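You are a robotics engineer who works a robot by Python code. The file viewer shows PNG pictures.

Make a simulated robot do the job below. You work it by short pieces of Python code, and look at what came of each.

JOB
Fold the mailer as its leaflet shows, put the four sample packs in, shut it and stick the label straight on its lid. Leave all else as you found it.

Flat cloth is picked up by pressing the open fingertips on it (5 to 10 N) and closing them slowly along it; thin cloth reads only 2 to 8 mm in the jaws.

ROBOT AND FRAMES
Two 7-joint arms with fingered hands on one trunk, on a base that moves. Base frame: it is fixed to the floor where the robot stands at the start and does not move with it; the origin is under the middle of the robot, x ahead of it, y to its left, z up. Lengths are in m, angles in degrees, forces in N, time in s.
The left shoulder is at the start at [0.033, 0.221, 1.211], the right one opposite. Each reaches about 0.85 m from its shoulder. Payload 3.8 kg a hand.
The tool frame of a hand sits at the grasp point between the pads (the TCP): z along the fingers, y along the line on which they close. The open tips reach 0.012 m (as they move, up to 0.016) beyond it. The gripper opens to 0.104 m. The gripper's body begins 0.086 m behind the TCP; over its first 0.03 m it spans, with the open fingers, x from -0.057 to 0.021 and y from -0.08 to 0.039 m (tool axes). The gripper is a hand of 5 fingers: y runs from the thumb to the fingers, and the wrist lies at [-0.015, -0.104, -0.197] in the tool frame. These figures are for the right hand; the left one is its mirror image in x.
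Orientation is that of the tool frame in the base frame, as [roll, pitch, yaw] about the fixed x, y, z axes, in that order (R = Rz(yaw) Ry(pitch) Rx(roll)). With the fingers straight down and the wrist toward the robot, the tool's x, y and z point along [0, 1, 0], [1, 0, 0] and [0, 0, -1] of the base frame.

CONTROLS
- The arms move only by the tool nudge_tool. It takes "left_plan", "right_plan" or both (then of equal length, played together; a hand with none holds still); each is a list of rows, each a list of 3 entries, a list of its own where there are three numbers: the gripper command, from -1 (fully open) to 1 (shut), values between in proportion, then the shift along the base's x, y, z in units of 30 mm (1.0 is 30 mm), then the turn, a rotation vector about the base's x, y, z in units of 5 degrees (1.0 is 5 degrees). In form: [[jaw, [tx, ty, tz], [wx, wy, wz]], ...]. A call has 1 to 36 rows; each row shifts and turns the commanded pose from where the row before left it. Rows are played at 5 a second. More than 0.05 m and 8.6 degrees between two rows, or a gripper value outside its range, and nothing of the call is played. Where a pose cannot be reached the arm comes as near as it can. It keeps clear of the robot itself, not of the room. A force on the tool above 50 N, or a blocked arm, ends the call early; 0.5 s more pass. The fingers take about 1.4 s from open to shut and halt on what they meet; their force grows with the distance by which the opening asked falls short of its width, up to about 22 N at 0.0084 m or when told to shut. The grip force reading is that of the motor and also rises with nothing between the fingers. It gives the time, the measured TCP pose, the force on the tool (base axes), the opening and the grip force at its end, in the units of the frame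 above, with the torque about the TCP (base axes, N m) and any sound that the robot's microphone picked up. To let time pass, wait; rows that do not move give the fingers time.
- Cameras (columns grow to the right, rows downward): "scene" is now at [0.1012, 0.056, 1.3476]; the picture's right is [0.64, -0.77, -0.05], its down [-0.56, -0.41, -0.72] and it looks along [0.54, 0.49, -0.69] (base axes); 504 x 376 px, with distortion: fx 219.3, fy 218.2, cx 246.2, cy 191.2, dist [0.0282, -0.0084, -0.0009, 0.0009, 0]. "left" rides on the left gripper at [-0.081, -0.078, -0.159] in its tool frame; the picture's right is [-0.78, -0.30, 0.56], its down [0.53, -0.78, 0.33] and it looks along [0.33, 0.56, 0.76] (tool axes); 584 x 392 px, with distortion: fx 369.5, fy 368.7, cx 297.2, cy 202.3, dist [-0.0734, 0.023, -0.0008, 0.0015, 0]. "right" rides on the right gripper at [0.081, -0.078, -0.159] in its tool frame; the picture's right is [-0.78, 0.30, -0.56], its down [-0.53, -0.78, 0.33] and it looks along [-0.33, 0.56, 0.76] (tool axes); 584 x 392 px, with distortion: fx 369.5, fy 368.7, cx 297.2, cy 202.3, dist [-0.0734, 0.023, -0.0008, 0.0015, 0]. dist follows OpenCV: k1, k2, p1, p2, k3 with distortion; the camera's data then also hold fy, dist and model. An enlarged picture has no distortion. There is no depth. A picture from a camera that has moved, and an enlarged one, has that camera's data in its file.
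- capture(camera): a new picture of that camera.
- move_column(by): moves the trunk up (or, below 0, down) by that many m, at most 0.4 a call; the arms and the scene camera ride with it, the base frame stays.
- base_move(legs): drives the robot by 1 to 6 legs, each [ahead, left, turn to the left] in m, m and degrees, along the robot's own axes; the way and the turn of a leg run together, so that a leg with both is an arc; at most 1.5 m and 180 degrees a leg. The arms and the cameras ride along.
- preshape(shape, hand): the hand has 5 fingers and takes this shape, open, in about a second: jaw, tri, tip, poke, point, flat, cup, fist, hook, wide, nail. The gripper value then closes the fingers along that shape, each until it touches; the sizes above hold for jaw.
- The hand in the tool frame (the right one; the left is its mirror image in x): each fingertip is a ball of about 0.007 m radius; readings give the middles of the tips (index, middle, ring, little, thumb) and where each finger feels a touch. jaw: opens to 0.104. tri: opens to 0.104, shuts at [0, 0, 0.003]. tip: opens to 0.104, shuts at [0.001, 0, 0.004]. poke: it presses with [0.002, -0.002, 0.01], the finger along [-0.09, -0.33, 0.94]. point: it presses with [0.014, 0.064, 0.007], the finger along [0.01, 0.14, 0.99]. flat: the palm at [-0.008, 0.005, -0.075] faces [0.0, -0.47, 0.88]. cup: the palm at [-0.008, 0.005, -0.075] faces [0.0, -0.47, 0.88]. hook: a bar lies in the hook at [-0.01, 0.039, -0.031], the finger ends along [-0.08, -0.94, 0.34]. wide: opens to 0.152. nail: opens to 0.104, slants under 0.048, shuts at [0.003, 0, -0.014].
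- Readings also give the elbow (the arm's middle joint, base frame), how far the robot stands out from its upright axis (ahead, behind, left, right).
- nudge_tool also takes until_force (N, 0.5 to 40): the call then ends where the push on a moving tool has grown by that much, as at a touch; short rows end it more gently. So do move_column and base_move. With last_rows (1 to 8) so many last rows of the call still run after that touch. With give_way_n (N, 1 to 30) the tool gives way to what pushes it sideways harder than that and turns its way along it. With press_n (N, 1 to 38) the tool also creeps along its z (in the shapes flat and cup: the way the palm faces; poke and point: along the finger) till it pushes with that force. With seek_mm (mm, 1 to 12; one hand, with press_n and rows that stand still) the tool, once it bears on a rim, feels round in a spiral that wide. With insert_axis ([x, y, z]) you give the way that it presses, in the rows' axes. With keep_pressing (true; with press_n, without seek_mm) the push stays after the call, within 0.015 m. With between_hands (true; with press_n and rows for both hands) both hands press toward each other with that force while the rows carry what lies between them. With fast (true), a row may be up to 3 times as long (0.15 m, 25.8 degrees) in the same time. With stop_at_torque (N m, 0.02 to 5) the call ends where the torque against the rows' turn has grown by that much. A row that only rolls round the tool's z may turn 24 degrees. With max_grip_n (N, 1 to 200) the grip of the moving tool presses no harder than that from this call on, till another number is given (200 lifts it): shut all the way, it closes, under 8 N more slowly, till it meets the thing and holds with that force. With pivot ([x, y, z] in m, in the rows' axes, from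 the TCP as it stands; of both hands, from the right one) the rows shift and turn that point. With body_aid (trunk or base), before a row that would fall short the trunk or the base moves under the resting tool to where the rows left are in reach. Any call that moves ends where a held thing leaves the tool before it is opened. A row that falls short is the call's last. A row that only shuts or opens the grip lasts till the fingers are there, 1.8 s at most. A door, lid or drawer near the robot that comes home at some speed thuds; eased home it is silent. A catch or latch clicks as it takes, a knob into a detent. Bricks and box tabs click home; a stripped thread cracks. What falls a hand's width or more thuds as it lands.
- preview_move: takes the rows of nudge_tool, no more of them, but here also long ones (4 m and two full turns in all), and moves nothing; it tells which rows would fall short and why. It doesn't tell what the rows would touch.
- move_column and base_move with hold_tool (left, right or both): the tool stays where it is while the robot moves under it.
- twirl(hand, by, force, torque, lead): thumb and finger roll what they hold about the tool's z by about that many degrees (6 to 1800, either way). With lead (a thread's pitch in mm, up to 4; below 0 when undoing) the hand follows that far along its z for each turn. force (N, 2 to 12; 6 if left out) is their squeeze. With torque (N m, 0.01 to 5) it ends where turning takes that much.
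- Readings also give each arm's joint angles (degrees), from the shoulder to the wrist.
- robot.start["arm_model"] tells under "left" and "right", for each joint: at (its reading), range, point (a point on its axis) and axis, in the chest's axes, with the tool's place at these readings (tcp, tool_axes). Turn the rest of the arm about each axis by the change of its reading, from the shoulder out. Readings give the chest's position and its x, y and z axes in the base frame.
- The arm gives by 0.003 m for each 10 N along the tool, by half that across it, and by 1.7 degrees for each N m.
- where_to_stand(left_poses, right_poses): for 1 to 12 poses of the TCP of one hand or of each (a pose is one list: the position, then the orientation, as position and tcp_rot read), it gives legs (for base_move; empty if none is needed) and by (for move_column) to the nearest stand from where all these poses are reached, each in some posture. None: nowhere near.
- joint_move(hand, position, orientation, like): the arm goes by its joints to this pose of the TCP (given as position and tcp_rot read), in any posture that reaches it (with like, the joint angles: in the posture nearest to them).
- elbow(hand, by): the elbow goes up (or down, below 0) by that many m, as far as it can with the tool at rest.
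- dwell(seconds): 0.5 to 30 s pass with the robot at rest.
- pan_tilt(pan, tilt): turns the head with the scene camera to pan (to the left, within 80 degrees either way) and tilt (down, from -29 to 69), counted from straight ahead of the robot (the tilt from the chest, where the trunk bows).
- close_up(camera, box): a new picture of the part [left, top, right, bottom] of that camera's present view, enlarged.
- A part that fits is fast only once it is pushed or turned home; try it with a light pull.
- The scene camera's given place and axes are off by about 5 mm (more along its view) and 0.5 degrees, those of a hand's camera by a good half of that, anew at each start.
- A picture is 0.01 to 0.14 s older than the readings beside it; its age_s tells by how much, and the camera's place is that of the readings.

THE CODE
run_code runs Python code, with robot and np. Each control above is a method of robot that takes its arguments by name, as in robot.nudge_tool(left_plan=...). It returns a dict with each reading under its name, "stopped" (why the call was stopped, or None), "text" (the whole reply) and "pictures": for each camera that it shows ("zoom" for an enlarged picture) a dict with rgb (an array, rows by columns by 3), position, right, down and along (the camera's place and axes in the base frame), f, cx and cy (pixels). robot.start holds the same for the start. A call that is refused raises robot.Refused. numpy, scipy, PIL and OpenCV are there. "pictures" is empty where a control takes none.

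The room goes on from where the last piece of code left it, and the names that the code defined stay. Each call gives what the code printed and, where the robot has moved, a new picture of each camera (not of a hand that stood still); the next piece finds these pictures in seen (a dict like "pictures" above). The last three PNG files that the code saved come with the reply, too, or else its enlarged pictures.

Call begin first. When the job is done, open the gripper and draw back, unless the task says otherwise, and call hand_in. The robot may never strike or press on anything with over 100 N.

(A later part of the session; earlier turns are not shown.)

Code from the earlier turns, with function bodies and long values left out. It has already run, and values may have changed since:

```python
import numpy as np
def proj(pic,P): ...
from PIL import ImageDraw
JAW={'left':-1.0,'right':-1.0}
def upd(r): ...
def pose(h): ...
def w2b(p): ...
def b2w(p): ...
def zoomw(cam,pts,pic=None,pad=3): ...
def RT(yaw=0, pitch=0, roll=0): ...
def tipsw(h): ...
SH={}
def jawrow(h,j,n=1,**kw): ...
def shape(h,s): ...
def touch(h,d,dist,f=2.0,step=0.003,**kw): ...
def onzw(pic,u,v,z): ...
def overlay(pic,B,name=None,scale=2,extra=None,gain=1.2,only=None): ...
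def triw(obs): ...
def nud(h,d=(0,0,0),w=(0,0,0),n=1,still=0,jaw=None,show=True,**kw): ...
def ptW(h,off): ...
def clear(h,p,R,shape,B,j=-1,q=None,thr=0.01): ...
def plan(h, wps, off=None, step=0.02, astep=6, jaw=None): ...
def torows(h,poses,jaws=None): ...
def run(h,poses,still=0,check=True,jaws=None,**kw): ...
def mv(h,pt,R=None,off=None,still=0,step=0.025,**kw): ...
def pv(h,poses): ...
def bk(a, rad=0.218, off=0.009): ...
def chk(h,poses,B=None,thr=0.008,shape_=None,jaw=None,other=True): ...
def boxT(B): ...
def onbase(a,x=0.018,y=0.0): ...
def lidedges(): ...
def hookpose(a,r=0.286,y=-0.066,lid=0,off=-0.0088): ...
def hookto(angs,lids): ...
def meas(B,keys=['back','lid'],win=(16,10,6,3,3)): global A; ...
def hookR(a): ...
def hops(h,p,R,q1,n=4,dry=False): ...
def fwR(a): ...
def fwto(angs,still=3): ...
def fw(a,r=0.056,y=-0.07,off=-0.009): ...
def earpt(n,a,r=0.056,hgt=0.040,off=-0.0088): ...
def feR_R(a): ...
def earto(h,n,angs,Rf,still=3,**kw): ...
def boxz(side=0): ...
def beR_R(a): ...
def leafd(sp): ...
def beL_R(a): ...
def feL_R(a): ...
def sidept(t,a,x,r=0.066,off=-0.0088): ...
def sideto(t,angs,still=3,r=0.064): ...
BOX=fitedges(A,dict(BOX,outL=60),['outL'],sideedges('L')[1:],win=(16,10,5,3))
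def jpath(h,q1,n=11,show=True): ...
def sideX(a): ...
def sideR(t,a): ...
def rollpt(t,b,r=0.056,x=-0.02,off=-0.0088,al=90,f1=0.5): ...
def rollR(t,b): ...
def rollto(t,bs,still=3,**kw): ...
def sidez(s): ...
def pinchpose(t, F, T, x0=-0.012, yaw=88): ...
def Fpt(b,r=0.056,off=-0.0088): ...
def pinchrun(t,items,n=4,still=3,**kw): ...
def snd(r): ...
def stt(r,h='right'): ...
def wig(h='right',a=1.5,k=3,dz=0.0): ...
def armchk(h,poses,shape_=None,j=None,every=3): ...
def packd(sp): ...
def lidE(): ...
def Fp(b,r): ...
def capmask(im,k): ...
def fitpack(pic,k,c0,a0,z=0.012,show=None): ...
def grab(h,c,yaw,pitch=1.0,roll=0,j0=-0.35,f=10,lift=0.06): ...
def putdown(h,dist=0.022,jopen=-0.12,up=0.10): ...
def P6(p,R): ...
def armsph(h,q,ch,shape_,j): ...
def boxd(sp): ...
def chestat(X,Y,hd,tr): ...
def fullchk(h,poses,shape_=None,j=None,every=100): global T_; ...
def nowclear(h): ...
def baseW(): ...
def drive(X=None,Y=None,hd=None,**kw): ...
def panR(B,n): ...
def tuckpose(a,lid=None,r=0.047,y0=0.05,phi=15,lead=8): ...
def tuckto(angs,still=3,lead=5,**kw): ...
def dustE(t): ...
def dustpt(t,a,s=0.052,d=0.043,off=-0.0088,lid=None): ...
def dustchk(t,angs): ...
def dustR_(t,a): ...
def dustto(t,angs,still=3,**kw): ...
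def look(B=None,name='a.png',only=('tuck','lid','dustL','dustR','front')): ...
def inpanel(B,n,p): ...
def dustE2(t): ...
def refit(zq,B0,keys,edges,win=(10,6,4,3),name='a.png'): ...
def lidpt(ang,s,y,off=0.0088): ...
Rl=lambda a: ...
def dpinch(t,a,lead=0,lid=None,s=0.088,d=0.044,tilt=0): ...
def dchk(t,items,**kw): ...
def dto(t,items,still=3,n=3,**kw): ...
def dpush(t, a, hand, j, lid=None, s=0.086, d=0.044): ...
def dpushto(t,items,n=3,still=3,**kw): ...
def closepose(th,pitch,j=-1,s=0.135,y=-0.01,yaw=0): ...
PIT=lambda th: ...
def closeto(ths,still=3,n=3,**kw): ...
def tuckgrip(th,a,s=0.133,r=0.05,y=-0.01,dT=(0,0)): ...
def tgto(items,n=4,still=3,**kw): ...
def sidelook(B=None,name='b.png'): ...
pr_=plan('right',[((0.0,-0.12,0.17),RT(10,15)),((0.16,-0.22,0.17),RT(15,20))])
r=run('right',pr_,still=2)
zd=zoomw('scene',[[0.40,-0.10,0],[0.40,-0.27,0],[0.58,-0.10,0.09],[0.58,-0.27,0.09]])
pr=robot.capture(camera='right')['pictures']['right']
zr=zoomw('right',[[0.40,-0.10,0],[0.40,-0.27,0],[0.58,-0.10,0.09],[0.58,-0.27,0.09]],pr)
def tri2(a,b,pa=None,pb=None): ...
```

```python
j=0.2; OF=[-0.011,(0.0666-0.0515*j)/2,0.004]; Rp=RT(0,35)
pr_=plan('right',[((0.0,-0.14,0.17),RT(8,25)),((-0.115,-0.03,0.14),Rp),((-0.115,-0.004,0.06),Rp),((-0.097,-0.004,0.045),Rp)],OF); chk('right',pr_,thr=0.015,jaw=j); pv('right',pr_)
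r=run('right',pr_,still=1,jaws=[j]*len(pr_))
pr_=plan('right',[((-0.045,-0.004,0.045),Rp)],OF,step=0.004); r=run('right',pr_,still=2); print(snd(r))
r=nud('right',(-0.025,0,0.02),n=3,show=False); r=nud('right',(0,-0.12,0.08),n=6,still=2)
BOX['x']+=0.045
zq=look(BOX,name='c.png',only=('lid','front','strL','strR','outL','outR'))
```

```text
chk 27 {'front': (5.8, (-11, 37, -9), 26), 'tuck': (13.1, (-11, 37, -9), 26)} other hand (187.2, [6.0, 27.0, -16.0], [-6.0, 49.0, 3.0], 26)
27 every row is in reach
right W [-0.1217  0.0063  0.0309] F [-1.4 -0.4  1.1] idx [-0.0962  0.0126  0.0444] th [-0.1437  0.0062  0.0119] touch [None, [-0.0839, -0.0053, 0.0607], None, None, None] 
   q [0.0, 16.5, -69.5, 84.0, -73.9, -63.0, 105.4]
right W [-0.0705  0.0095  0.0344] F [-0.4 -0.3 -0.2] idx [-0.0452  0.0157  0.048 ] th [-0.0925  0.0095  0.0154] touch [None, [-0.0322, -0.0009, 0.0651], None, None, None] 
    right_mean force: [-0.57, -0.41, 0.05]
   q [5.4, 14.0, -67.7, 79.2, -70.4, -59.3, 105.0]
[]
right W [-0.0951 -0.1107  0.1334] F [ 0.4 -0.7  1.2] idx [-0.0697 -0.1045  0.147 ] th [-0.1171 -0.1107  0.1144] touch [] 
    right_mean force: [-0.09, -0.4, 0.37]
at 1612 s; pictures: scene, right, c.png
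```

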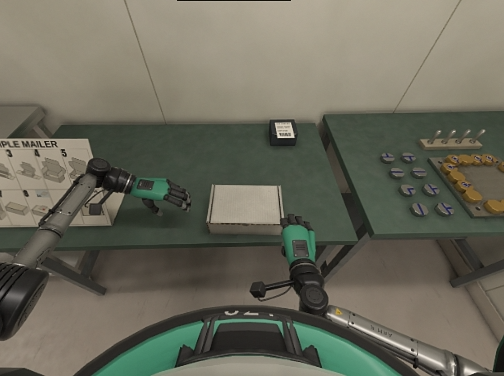

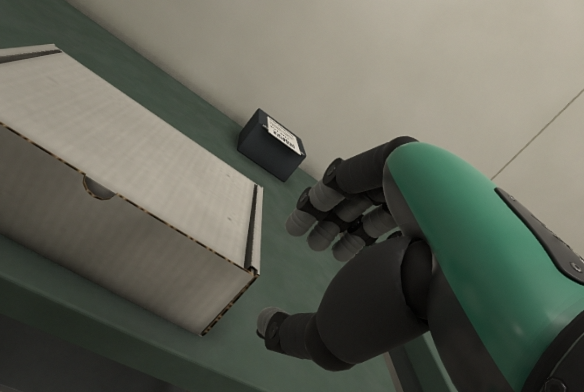

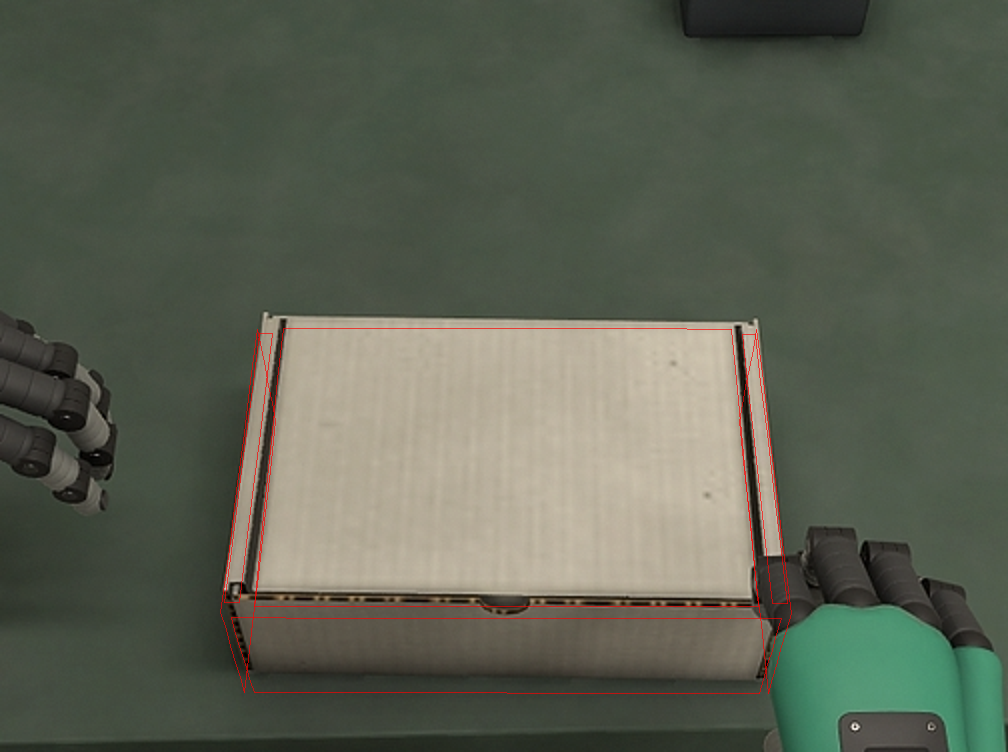

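```python
BOX.update(x=0.052,yaw=-1.7)
pr_=plan('right',[((-0.02,-0.2,0.17),RT(5,35)),((0.12,-0.22,0.19),RT(0,45))]); fullchk('right',pr_); r=run('right',pr_,still=0)
r=shape('right','tip'); r=jawrow('right',1.0); print('tip shut',r['right_fingertips'],r['right_opening']); r=jawrow('right',0.35); print(r['right_fingertips'],r['right_opening'])
r=drive(-0.35,-0.003,hold_tool='left'); nowclear('left')
r=upd(robot.move_column(by=-0.15,hold_tool='both')); print(r['stopped'],r['chest position'],r['right_joint angles'],r['left_joint angles'],ptW('right',[0,0,0]),r['trunk travel left (down, up)']); nowclear('left')
Rg=RT(-1,60); pg=np.array([0.407,-0.1805,0.080])
pr_=plan('right',[(pg+[-0.05,0,0.07],Rg),(pg+[-0.04,0,0.0],Rg)]); chk('right',pr_+[(pg,Rg)],thr=0.05); fullchk('right',pr_+[(pg,Rg)],every=3); pv('right',pr_+[(pg,Rg)])
```

```text
14 [ 0.12 -0.22  0.19] [ 18.  43. -49.  93. -53. -36. 103.] leaf 0.605 box 0.122 elbow [-0.36 -0.41  0.36]
min leaf 0.583 box 0.068 max err 0.0
right W [ 0.119  -0.2225  0.1914] F [0.1 0.1 0.2] idx [ 0.1418 -0.2164  0.2091] th [ 0.1006 -0.2225  0.169 ] touch [] 
   q [18.2, 43.0, -48.9, 93.3, -52.0, -37.0, 102.3]
tip shut [[0.002, 0.004, 0.0045], [-0.0087, -0.0038, -0.0469], [-0.0246, -0.0073, -0.055], [-0.0352, -0.0079, -0.0618], [-0.0003, -0.0096, 0.0034]] 0.0
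[[-0.0002, 0.0233, 0.0039], [-0.0087, -0.0038, -0.0469], [-0.0255, -0.0081, -0.0558], [-0.0374, -0.0087, -0.0611], [0.0004, -0.0256, 0.0022]] 0.0314
drive None [-0.3511 -0.0029 -0.35  ] L [-0.0004  0.2239  0.1118] R [ 0.2227 -0.2227  0.1901] []
now leaf 0.113 box 0.054 elbow [-0.31  0.39  0.34]
None [0.0655, 0.2916, 1.2182] [28.8, 57.8, -44.8, 119.4, -21.5, -48.6, 81.3] [-2.8, 47.9, 5.9, 112.1, 102.5, -86.2, -72.8] [ 0.2226 -0.2234  0.1912] [-0.29, 0.167]
now leaf 0.114 box 0.055 elbow [-0.31  0.44  0.22]
chk 13 {'back': (21.7, (85, -88, -170), 11), 'lid': (23.1, (85, -88, -170), 11), 'beR': (25.5, (-15, -104, -197), 11), 'outR': (21.3, (-15, -104, -197), 11), 'strR': (23.8, (-15, -104, -197), 11), 'inR': (31.5, (-15, -104, -197), 11), 'dustR': (33.2, (-15, -104, -197), 11), 'table': (48.4, (-15, -104, -197), 11)} other hand (271.5, [85.0, -88.0, -170.0], [43.0, 48.0, -18.0], 6)
   3 [ 0.29  -0.202  0.171] [ 32.  43. -46. 101. -40. -41.  88.] leaf 0.557 box 0.098 elbow [-0.2  -0.41  0.22]
   6 [ 0.34  -0.186  0.155] [ 36.  32. -47.  84. -59. -35. 102.] leaf 0.542 box 0.065 elbow [-0.17 -0.36  0.21]
   9 [ 0.362 -0.18   0.115] [ 40.  26. -51.  69. -75. -35. 119.] leaf 0.541 box 0.034 elbow [-0.15 -0.33  0.2 ]
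   12 [ 0.407 -0.18   0.08 ] [ 50.  15. -60.  41. -90. -36. 143.] leaf 0.541 box 0.044 elbow [-0.1  -0.28  0.23]
min leaf 0.538 box 0.022 max err 0.0
13 every row is in reach
at 1628 s; pictures: scene, right
```

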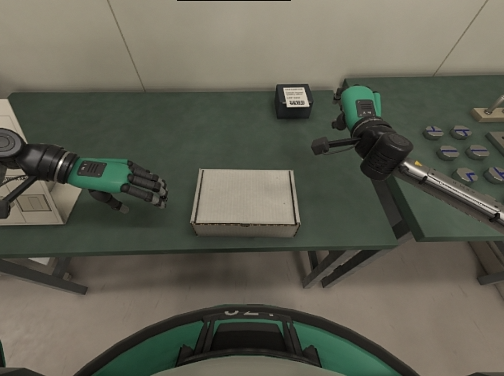

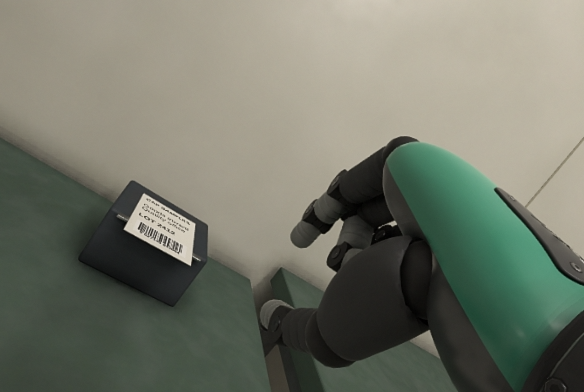

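```python
print(BOX)
print(pose('right'), pose('left'), baseW(), JAW)
ps=robot.capture(camera='scene')['pictures']['scene']
pr=robot.capture(camera='right')['pictures']['right']
from PIL import Image
Image.fromarray(ps['rgb']).resize((1008,752),Image.LANCZOS).save('s.png')
Image.fromarray(pr['rgb']).resize((1168,784),Image.LANCZOS).save('r.png')
```

```text
{'x': 0.052, 'y': -0.004, 'yaw': -1.7, 'back': 89, 'lid': 94, 'front': 88.40039925912721, 'feR': 90, 'beR': 90, 'beL': 90, 'feL': 90, 'outL': 90, 'outR': 90, 'strR': 90, 'inR': 90, 'strL': 90, 'inL': 90, 'tuck': 88, 'dustL': 96, 'dustR': 97}
(array([0.6842, 0.2454, 0.9912]), Rotation.from_matrix(array([[-0.2756,  0.677 ,  0.6824],
                            [ 0.9613,  0.1954,  0.1944],
                            [-0.0017,  0.7096, -0.7046]]))) (array([0.3432, 0.6105, 0.9124]), Rotation.from_matrix(array([[ 0.9588,  0.2698,  0.0889],
                            [ 0.284 , -0.9126, -0.2942],
                            [ 0.0017,  0.3074, -0.9516]]))) [-0.3512 -0.0029 -0.35  ] {'left': -0.6, 'right': 0.35}
at 1628 s; pictures: s.png, r.png
```

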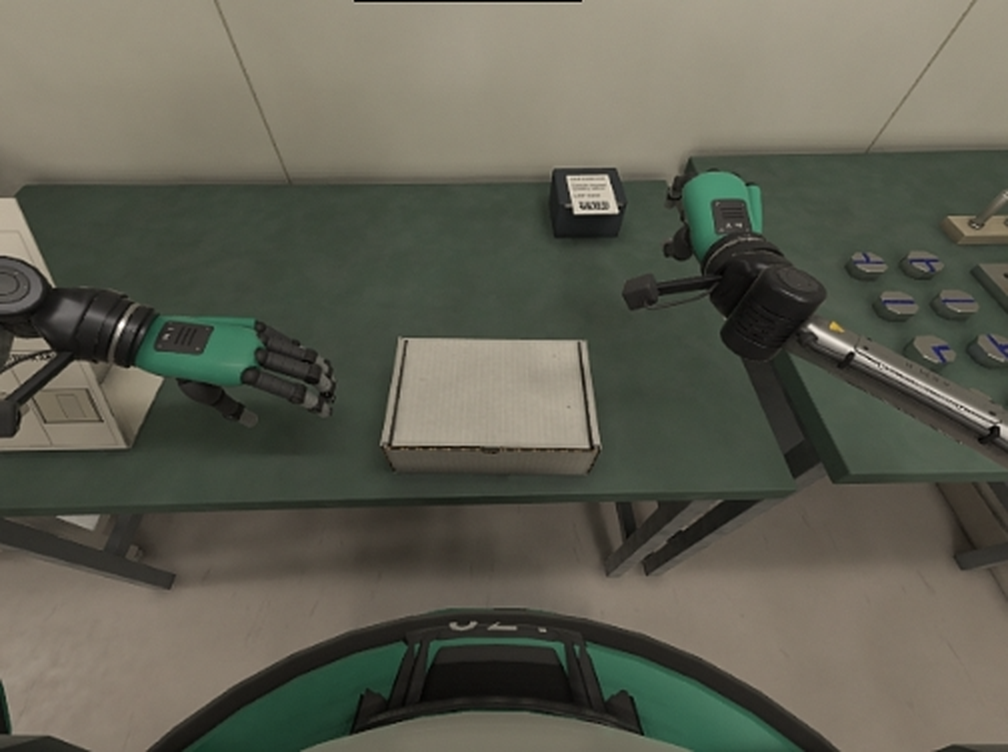

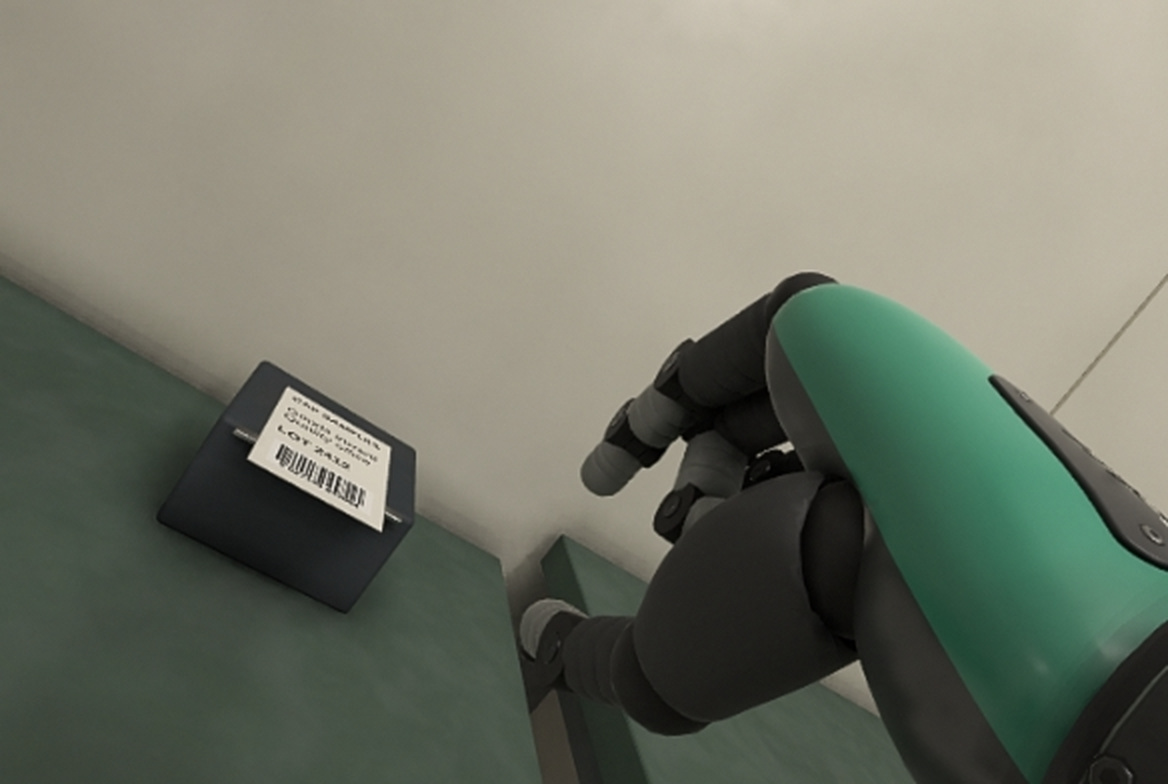

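View /tmp/nonexistent.png

```text
The path /tmp/nonexistent.png does not exist. Please provide a valid path.
```

```python
import os
for n_ in ['l1','l2','l3']:
    im=Image.open(n_+'.png'); print(im.size); im.save(n_+'_v.png')
```

```text
(1200, 800)
(1168, 784)
(1600, 600)
at 1628 s; pictures: l1_v.png, l2_v.png, l3_v.png
```

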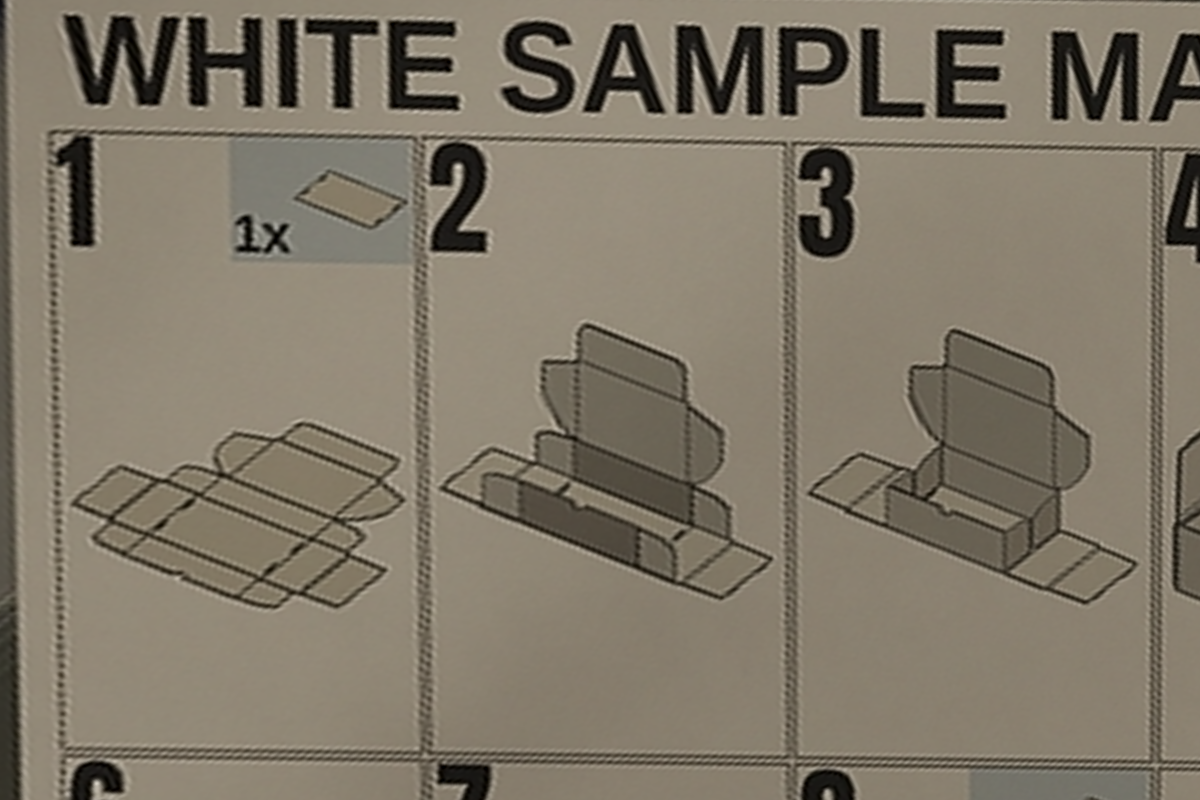

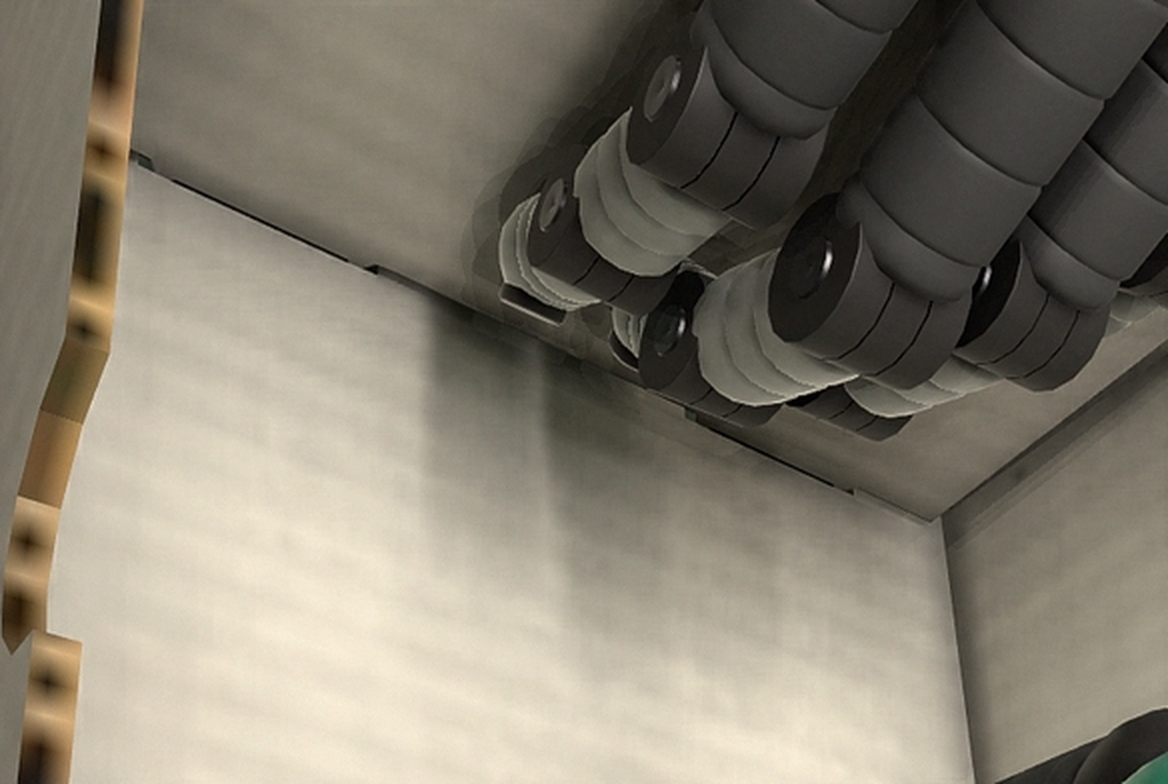

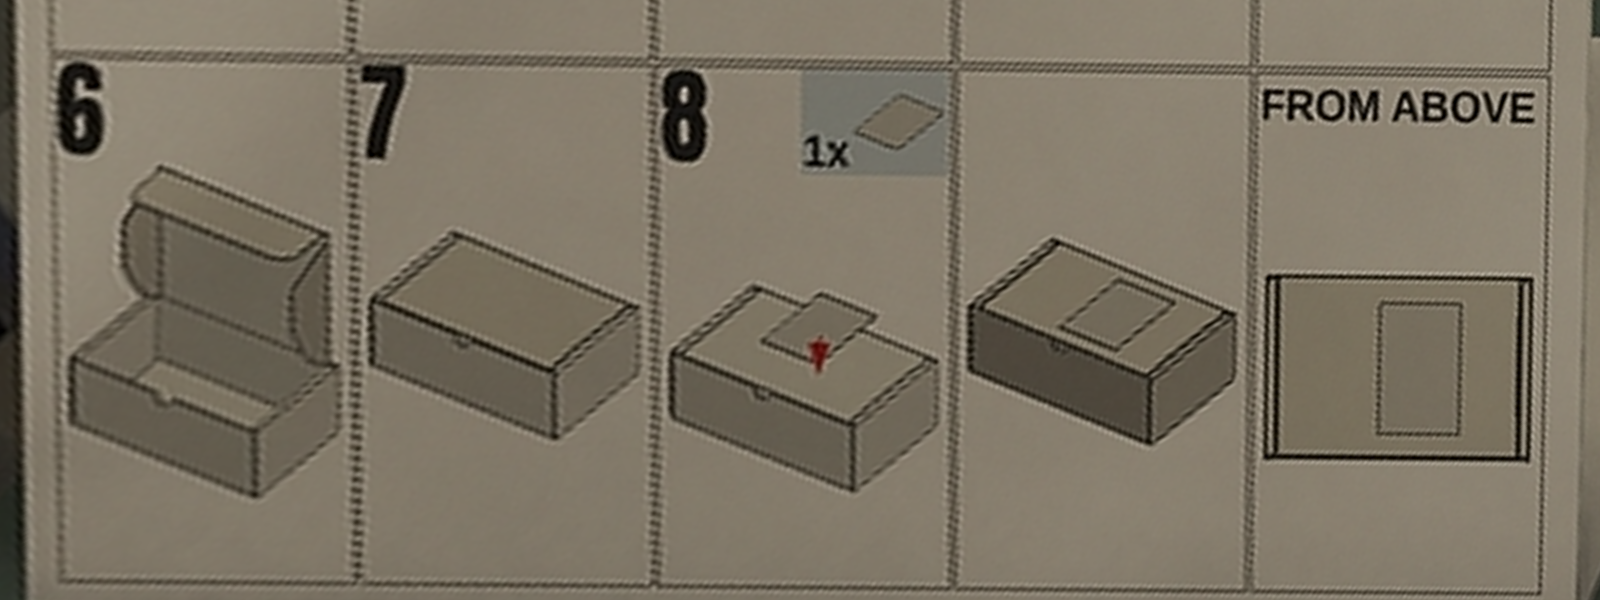

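```python
r=shape('right','tri')
for j in [0.35,0.7,1.0]:
    r=jawrow('right',j,n=1,max_grip_n=8); r=upd(robot.dwell(seconds=0.6))
    print(j,r['right_opening'],r['right_gripper_force'],np.round(r['right_fingertips'],4).tolist())
pr=robot.capture(camera='right')['pictures']['right']
Image.fromarray(pr['rgb']).resize((1168,784),Image.LANCZOS).save('r.png')
```

```text
0.35 0.0334 0.1 [[0.0077, 0.024, 0.0047], [-0.0089, 0.0239, 0.0035], [-0.0242, -0.0074, -0.0553], [-0.0363, -0.008, -0.061], [0.0004, -0.0247, 0.0027]]
0.7 0.0173 0.0 [[0.0075, 0.0156, 0.0041], [-0.0087, 0.0159, 0.0037], [-0.0242, -0.0074, -0.0553], [-0.0355, -0.0078, -0.061], [-0.0009, -0.0162, 0.0036]]
1.0 0.0 7.8 [[0.0082, 0.0022, 0.0032], [-0.0094, 0.0021, 0.0026], [-0.0246, -0.0065, -0.0615], [-0.036, -0.007, -0.0672], [-0.0005, -0.0047, 0.0018]]
at 1635 s; pictures: scene, right, r.png
```

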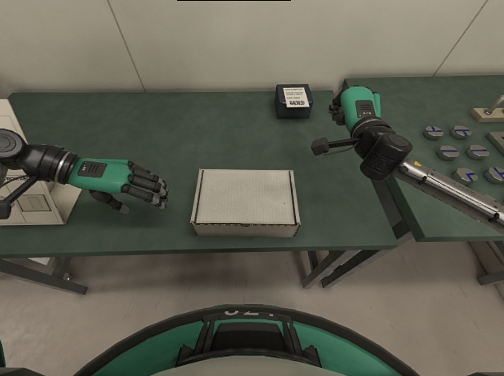

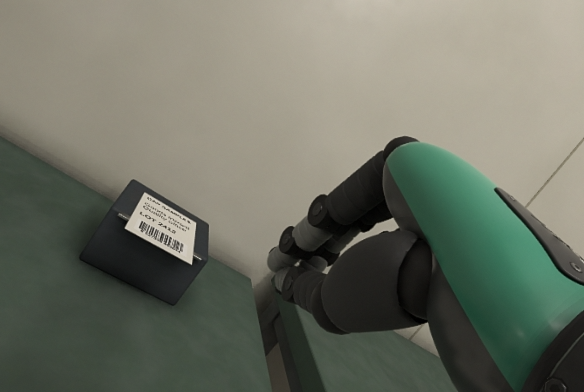

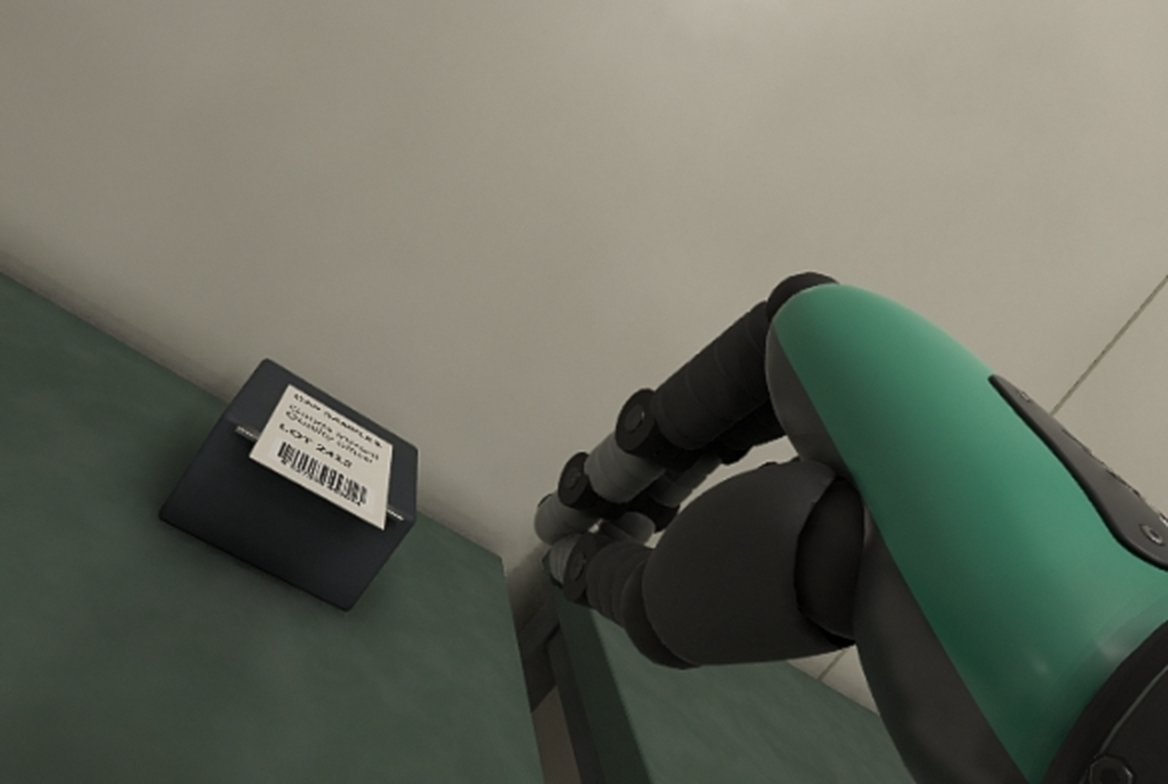

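```python
r=jawrow('right',0.35)
OF=np.array([-0.0005,0,0.0035]); Rg=RT(-1,60); pg=np.array([0.411,-0.1805,0.080])
print(list(SH.keys()))
pr_=plan('right',[(pg+[-0.07,0,0.10],Rg),(pg+[-0.034,0,0.035],Rg)],OF)
print(pv('right',pr_))
fullchk('right',pr_,shape_='tip',every=3)
```

```text
[('jaw', -1), ('jaw', 0), ('jaw', 1), ('nail', -1), ('nail', 0.2), ('nail', 1), ('tip', -1), ('tip', 0), ('tip', 1), ('poke', -1), ('point', -1), ('point', 1), ('flat', -1), ('flat', 0), ('flat', 1), ('hook', -1), ('hook', 0), ('hook', 1), ('wide', -1), ('wide', -0.5), ('fist', -1)]
11 every row is in reach
None
   3 [ 0.289 -0.199  0.186] [ 33.  43. -46. 103. -39. -42.  87.] leaf 0.554 box 0.109 elbow [-0.19 -0.41  0.22]
   6 [ 0.338 -0.18   0.182] [ 37.  32. -47.  87. -57. -37.  99.] leaf 0.535 box 0.085 elbow [-0.16 -0.36  0.21]
   9 [ 0.365 -0.18   0.133] [ 40.  26. -50.  72. -71. -34. 115.] leaf 0.539 box 0.048 elbow [-0.15 -0.34  0.21]
   10 [ 0.374 -0.18   0.117] [ 42.  24. -52.  65. -76. -34. 121.] leaf 0.542 box 0.04 elbow [-0.14 -0.33  0.21]
min leaf 0.535 box 0.04 max err 0.0
at 1636 s; pictures: scene, right
```

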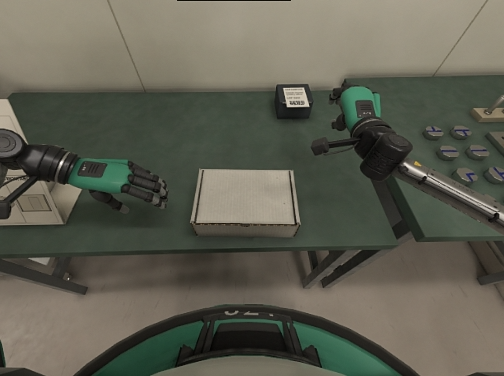

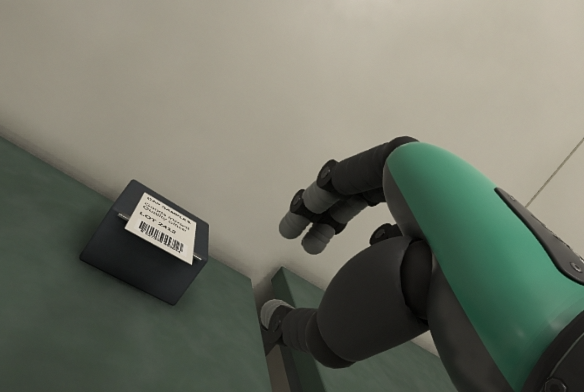

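```python
pA=robot.capture(camera='right')['pictures']['right']
r=run('right',pr_,still=2)
pB=robot.capture(camera='right')['pictures']['right']
Image.fromarray(pB['rgb']).resize((1168,784),Image.LANCZOS).save('r.png')
print(tipsw('right'))
```

```text
right W [ 0.374  -0.1781  0.1163] F [0.3 0.5 0.1] idx [ 0.3893 -0.1697  0.1352] th [ 0.3639 -0.1781  0.0934] touch [] 
    right_mean force: [0.04, 0.01, 0.03]
   q [40.5, 23.1, -48.8, 65.3, -78.5, -33.0, 120.8]
[[ 0.3893 -0.1697  0.1352]
 [ 0.3898 -0.1873  0.1352]
 [ 0.3226 -0.2024  0.1383]
 [ 0.3153 -0.2151  0.1407]
 [ 0.3639 -0.1781  0.0934]]
at 1639 s; pictures: scene, right, r.png
```

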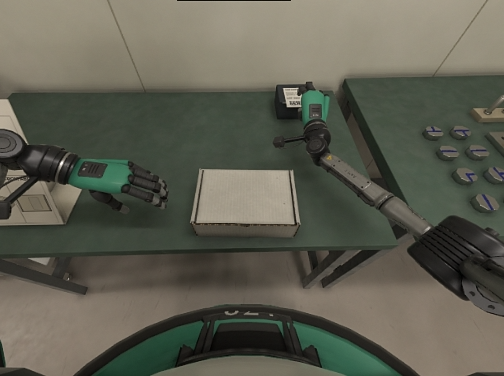

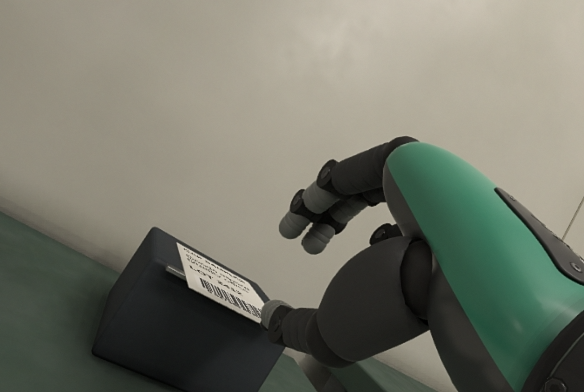

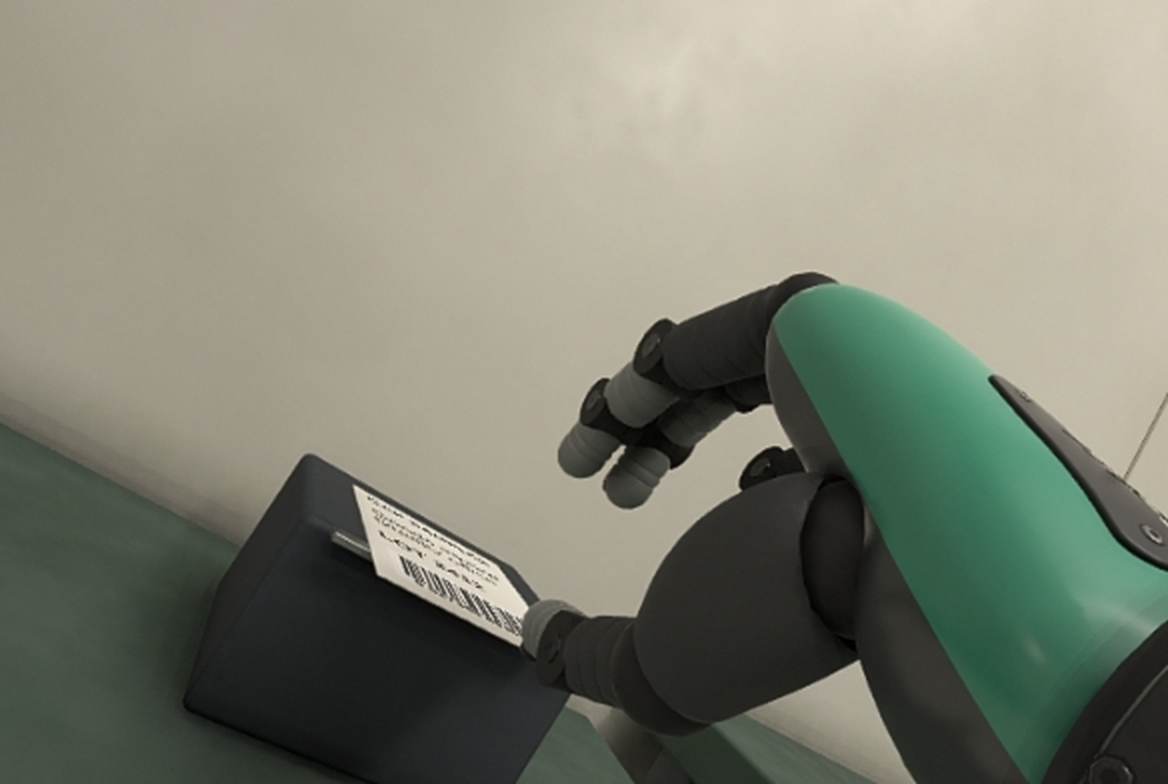

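```python
def rectW(cx,cy,z,L,W_,yaw):
    c,s=np.cos(np.radians(yaw)),np.sin(np.radians(yaw))
    return np.array([[cx+c*a-s*b,cy+s*a+c*b,z] for a,b in [(-L/2,W_/2),(L/2,W_/2),(L/2,-W_/2),(-L/2,-W_/2)]])
LAB=rectW(0.455,-0.1805,0.080,0.111,0.074,-1.1)
def ov(pic,polys,name,sc=2,gain=1.0,pts=()):
    im=Image.fromarray(np.clip(pic['rgb']*gain,0,255).astype(np.uint8)); im=im.resize((im.width*sc,im.height*sc),Image.LANCZOS); d=ImageDraw.Draw(im)
    for P in polys:
        P=np.array(P,float); Q=np.vstack([np.linspace(P[i],P[(i+1)%len(P)],12) for i in range(len(P))])
        uv=(proj(pic,w2b(Q))+0.5)*sc-0.5
        d.line([tuple(x) for x in uv],fill=(255,0,0),width=1)
    for p in pts:
        u,v=(proj(pic,w2b(np.array([p],float)))[0]+0.5)*sc-0.5; d.ellipse([u-3,v-3,u+3,v+3],outline=(0,255,255))
    im.save(name)
zB=zoomw('right',np.vstack([LAB,tipsw('right')[[0,1,4]]]),pad=25)
ov(zB,[LAB],'a.png',pts=tipsw('right')[[0,1,4]],gain=1.3); print(zB['rgb'].shape)
ov(pA,[LAB],'b.png')
```

```text
(391, 584, 3)
at 1639 s; pictures: a.png, b.png
```

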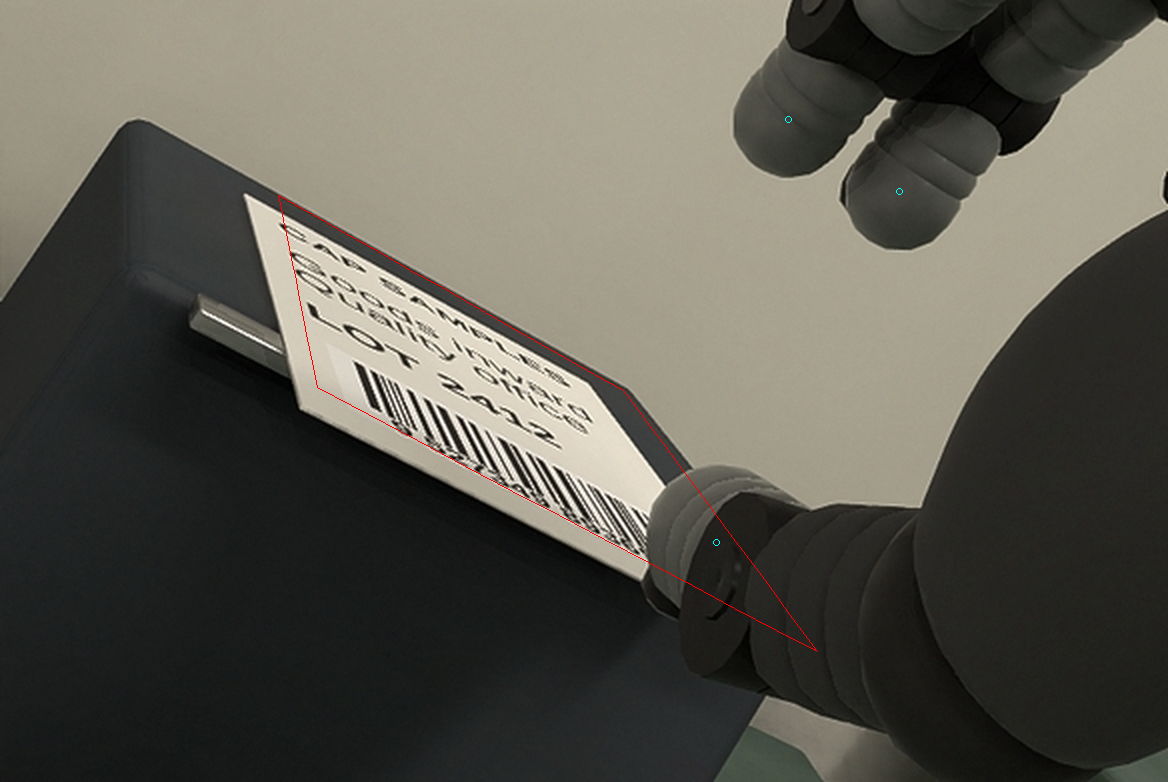

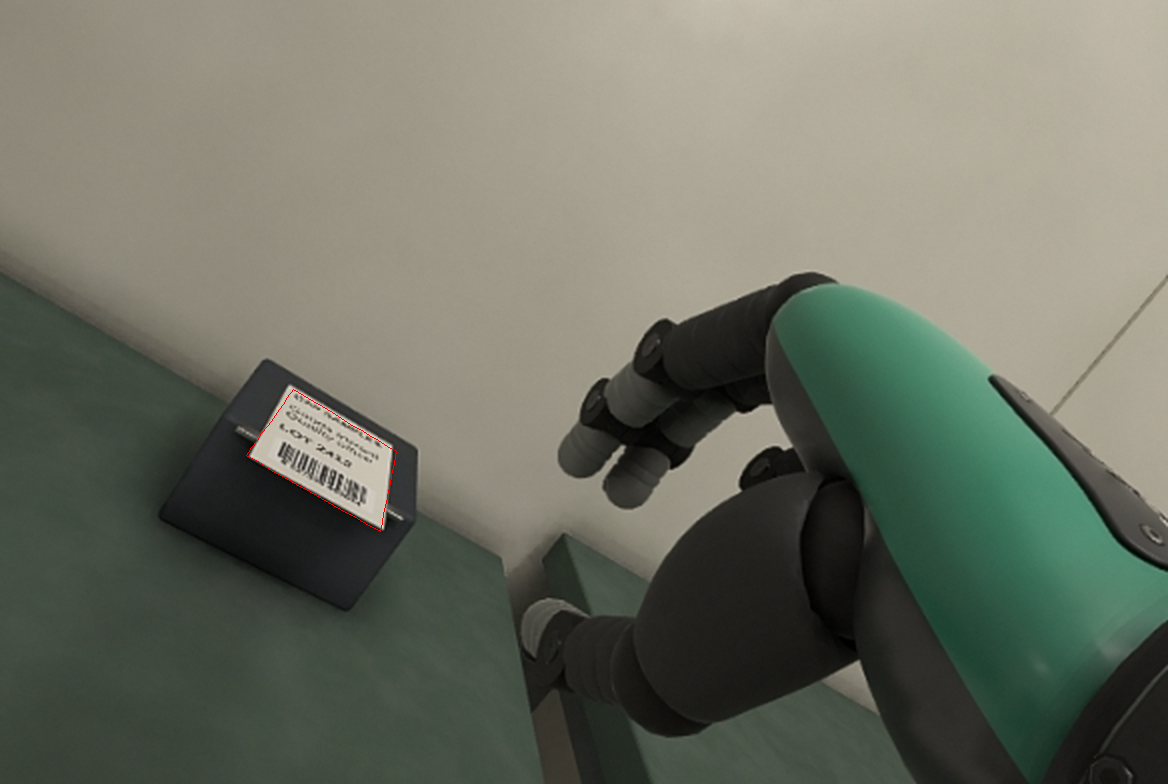

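```python
for nm,a,b in [('FL',(249,456),(300,409)),('BL',(290,385.5),(245,195)),('BR',(392,448),(591,382)),('barL',(237,430),(197,307))]:
    print(nm,tri2(a,b,pA,zB))
for z in (0.074,0.077,0.080):
    print(z,[onzw(pA,(u+0.5)/2-0.5,(v+0.5)/2-0.5,z).round(4).tolist() for u,v in [(249,456),(290,385.5),(392,448),(384,528)]])
print(b2w(np.array(pA['position'])),b2w(np.array(zB['position'])))
```

```text
FL (array([ 0.4106, -0.144 ,  0.0749]), array([0.0007, 0.0007]))
BL (array([ 0.5264, -0.1416,  0.075 ]), array([0.0003, 0.0003]))
BR (array([ 0.5216, -0.2166,  0.0765]), array([0.0001, 0.0001]))
barL (array([ 0.4333, -0.1314,  0.074 ]), array([0.0004, 0.0004]))
0.074 [[0.4135, -0.1436, 0.074], [0.5296, -0.1414, 0.074], [0.528, -0.2177, 0.074], [0.4171, -0.2208, 0.074]]
0.077 [[0.4073, -0.1435, 0.077], [0.5214, -0.1414, 0.077], [0.5199, -0.2164, 0.077], [0.4109, -0.2195, 0.077]]
0.08 [[0.4011, -0.1435, 0.08], [0.5132, -0.1414, 0.08], [0.5117, -0.215, 0.08], [0.4047, -0.2181, 0.08]]
[ 0.0552 -0.1402  0.2478] [ 0.1968 -0.0935  0.1277]
at 1639 s; pictures: none, as the robot has not moved
```

```python
pr_=plan('right',[((0.385,-0.1815,0.077),Rg)],OF,step=0.012)
fullchk('right',pr_,shape_='tip')
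r=run('right',pr_,still=2)
LAB=rectW(0.467,-0.181,0.0752,0.113,0.076,0.5)
zC=zoomw('right',np.vstack([LAB,tipsw('right')[[0,1,4]]]),pad=25)
ov(zC,[LAB],'a.png',pts=tipsw('right')[[0,1,4]],gain=1.4)
print(ptW('right',OF),b2w(np.array(zC['position'])))
```

```text
3 [ 0.382 -0.181  0.079] [ 44.  19. -54.  53. -88. -36. 135.] leaf 0.54 box 0.031 elbow [-0.13 -0.3   0.21]
min leaf 0.54 box 0.031 max err 0.0
right W [ 0.3825 -0.1821  0.0797] F [-0.1 -0.7  0.5] idx [ 0.3977 -0.1736  0.0986] th [ 0.3724 -0.1821  0.0568] touch [] 
    right_mean force: [0.05, -0.07, 0.09]
   q [43.5, 19.6, -53.5, 53.3, -88.4, -35.2, 134.9]
[ 0.3855 -0.1826  0.078 ] [ 0.2058 -0.0964  0.0899]
at 1640 s; pictures: scene, right, a.png
```

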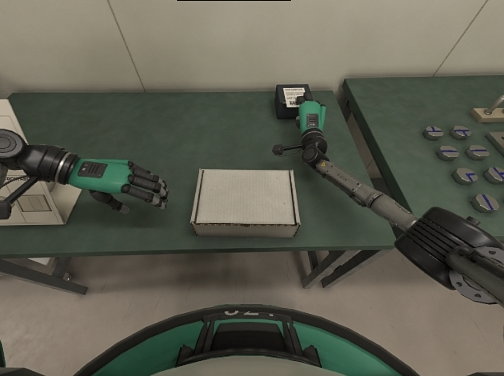

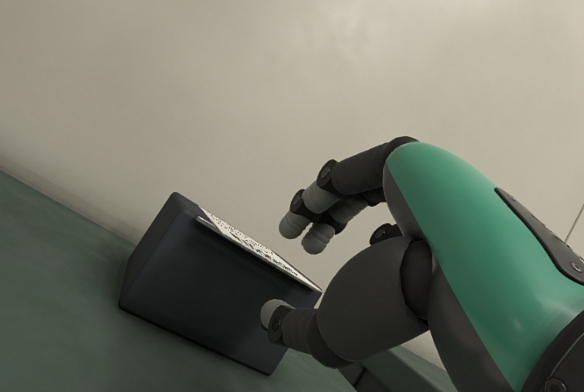

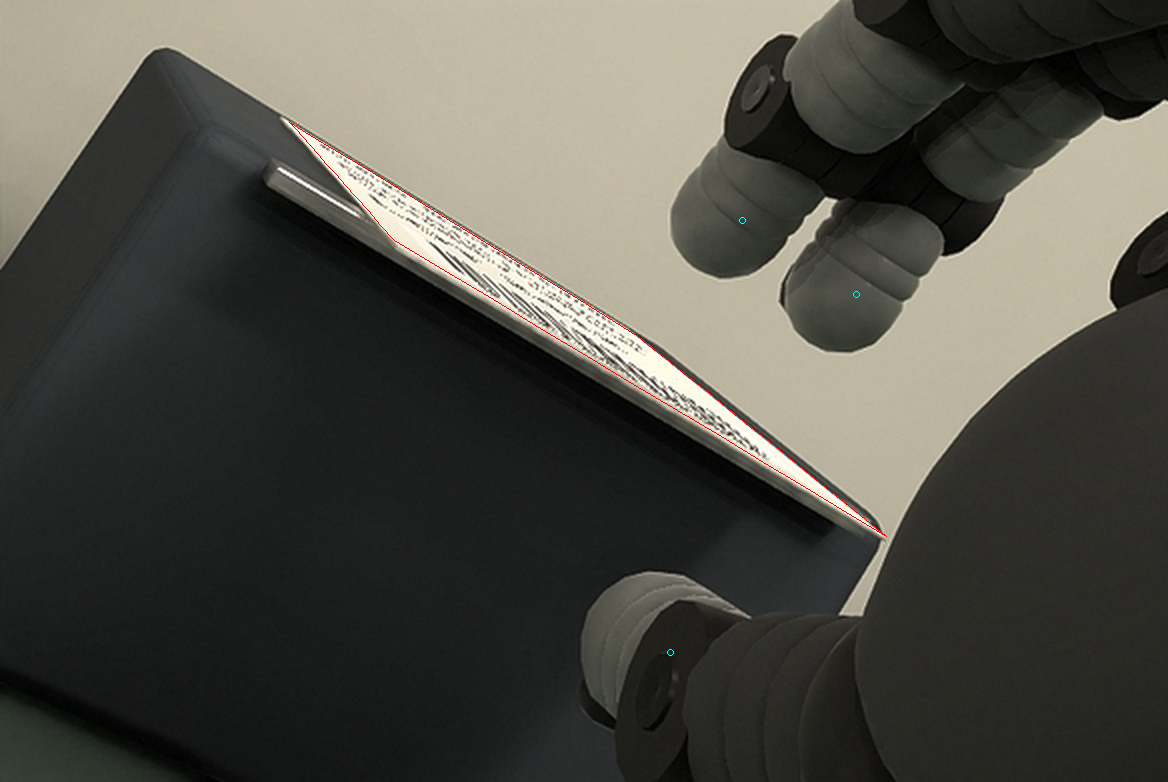

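```python
pr_=plan('right',[((0.4215,-0.1815,0.0755),Rg)],OF,step=0.006)
fullchk('right',pr_,shape_='tip')
r=run('right',pr_,still=2,until_force=2.0)
r=jawrow('right',0.65,max_grip_n=5)
zC=zoomw('right',np.vstack([LAB,tipsw('right')[[0,1,4]]]),pad=25)
ov(zC,[LAB],'a.png',pts=tipsw('right')[[0,1,4]],gain=1.4)
print(ptW('right',OF),tipsw('right')[[0,1,4]],r.get('right_touch'))
```

```text
6 [ 0.418 -0.181  0.077] [ 53.  11. -60.  31. -96. -36. 151.] leaf 0.541 box 0.047 elbow [-0.09 -0.26  0.24]
min leaf 0.541 box 0.035 max err 0.0
right W [ 0.4184 -0.1817  0.0774] F [0.  0.5 0.9] idx [ 0.4337 -0.1734  0.0963] th [ 0.4082 -0.1816  0.0545] touch [] 
    right_mean force: [0.05, -0.38, -0.27]
   q [53.0, 11.0, -59.3, 32.0, -95.9, -36.0, 149.8]
[ 0.4214 -0.1822  0.0757] [[ 0.4296 -0.173   0.0889]
 [ 0.4295 -0.1909  0.0897]
 [ 0.4128 -0.1819  0.0628]] None
at 1644 s; pictures: scene, right, a.png
```

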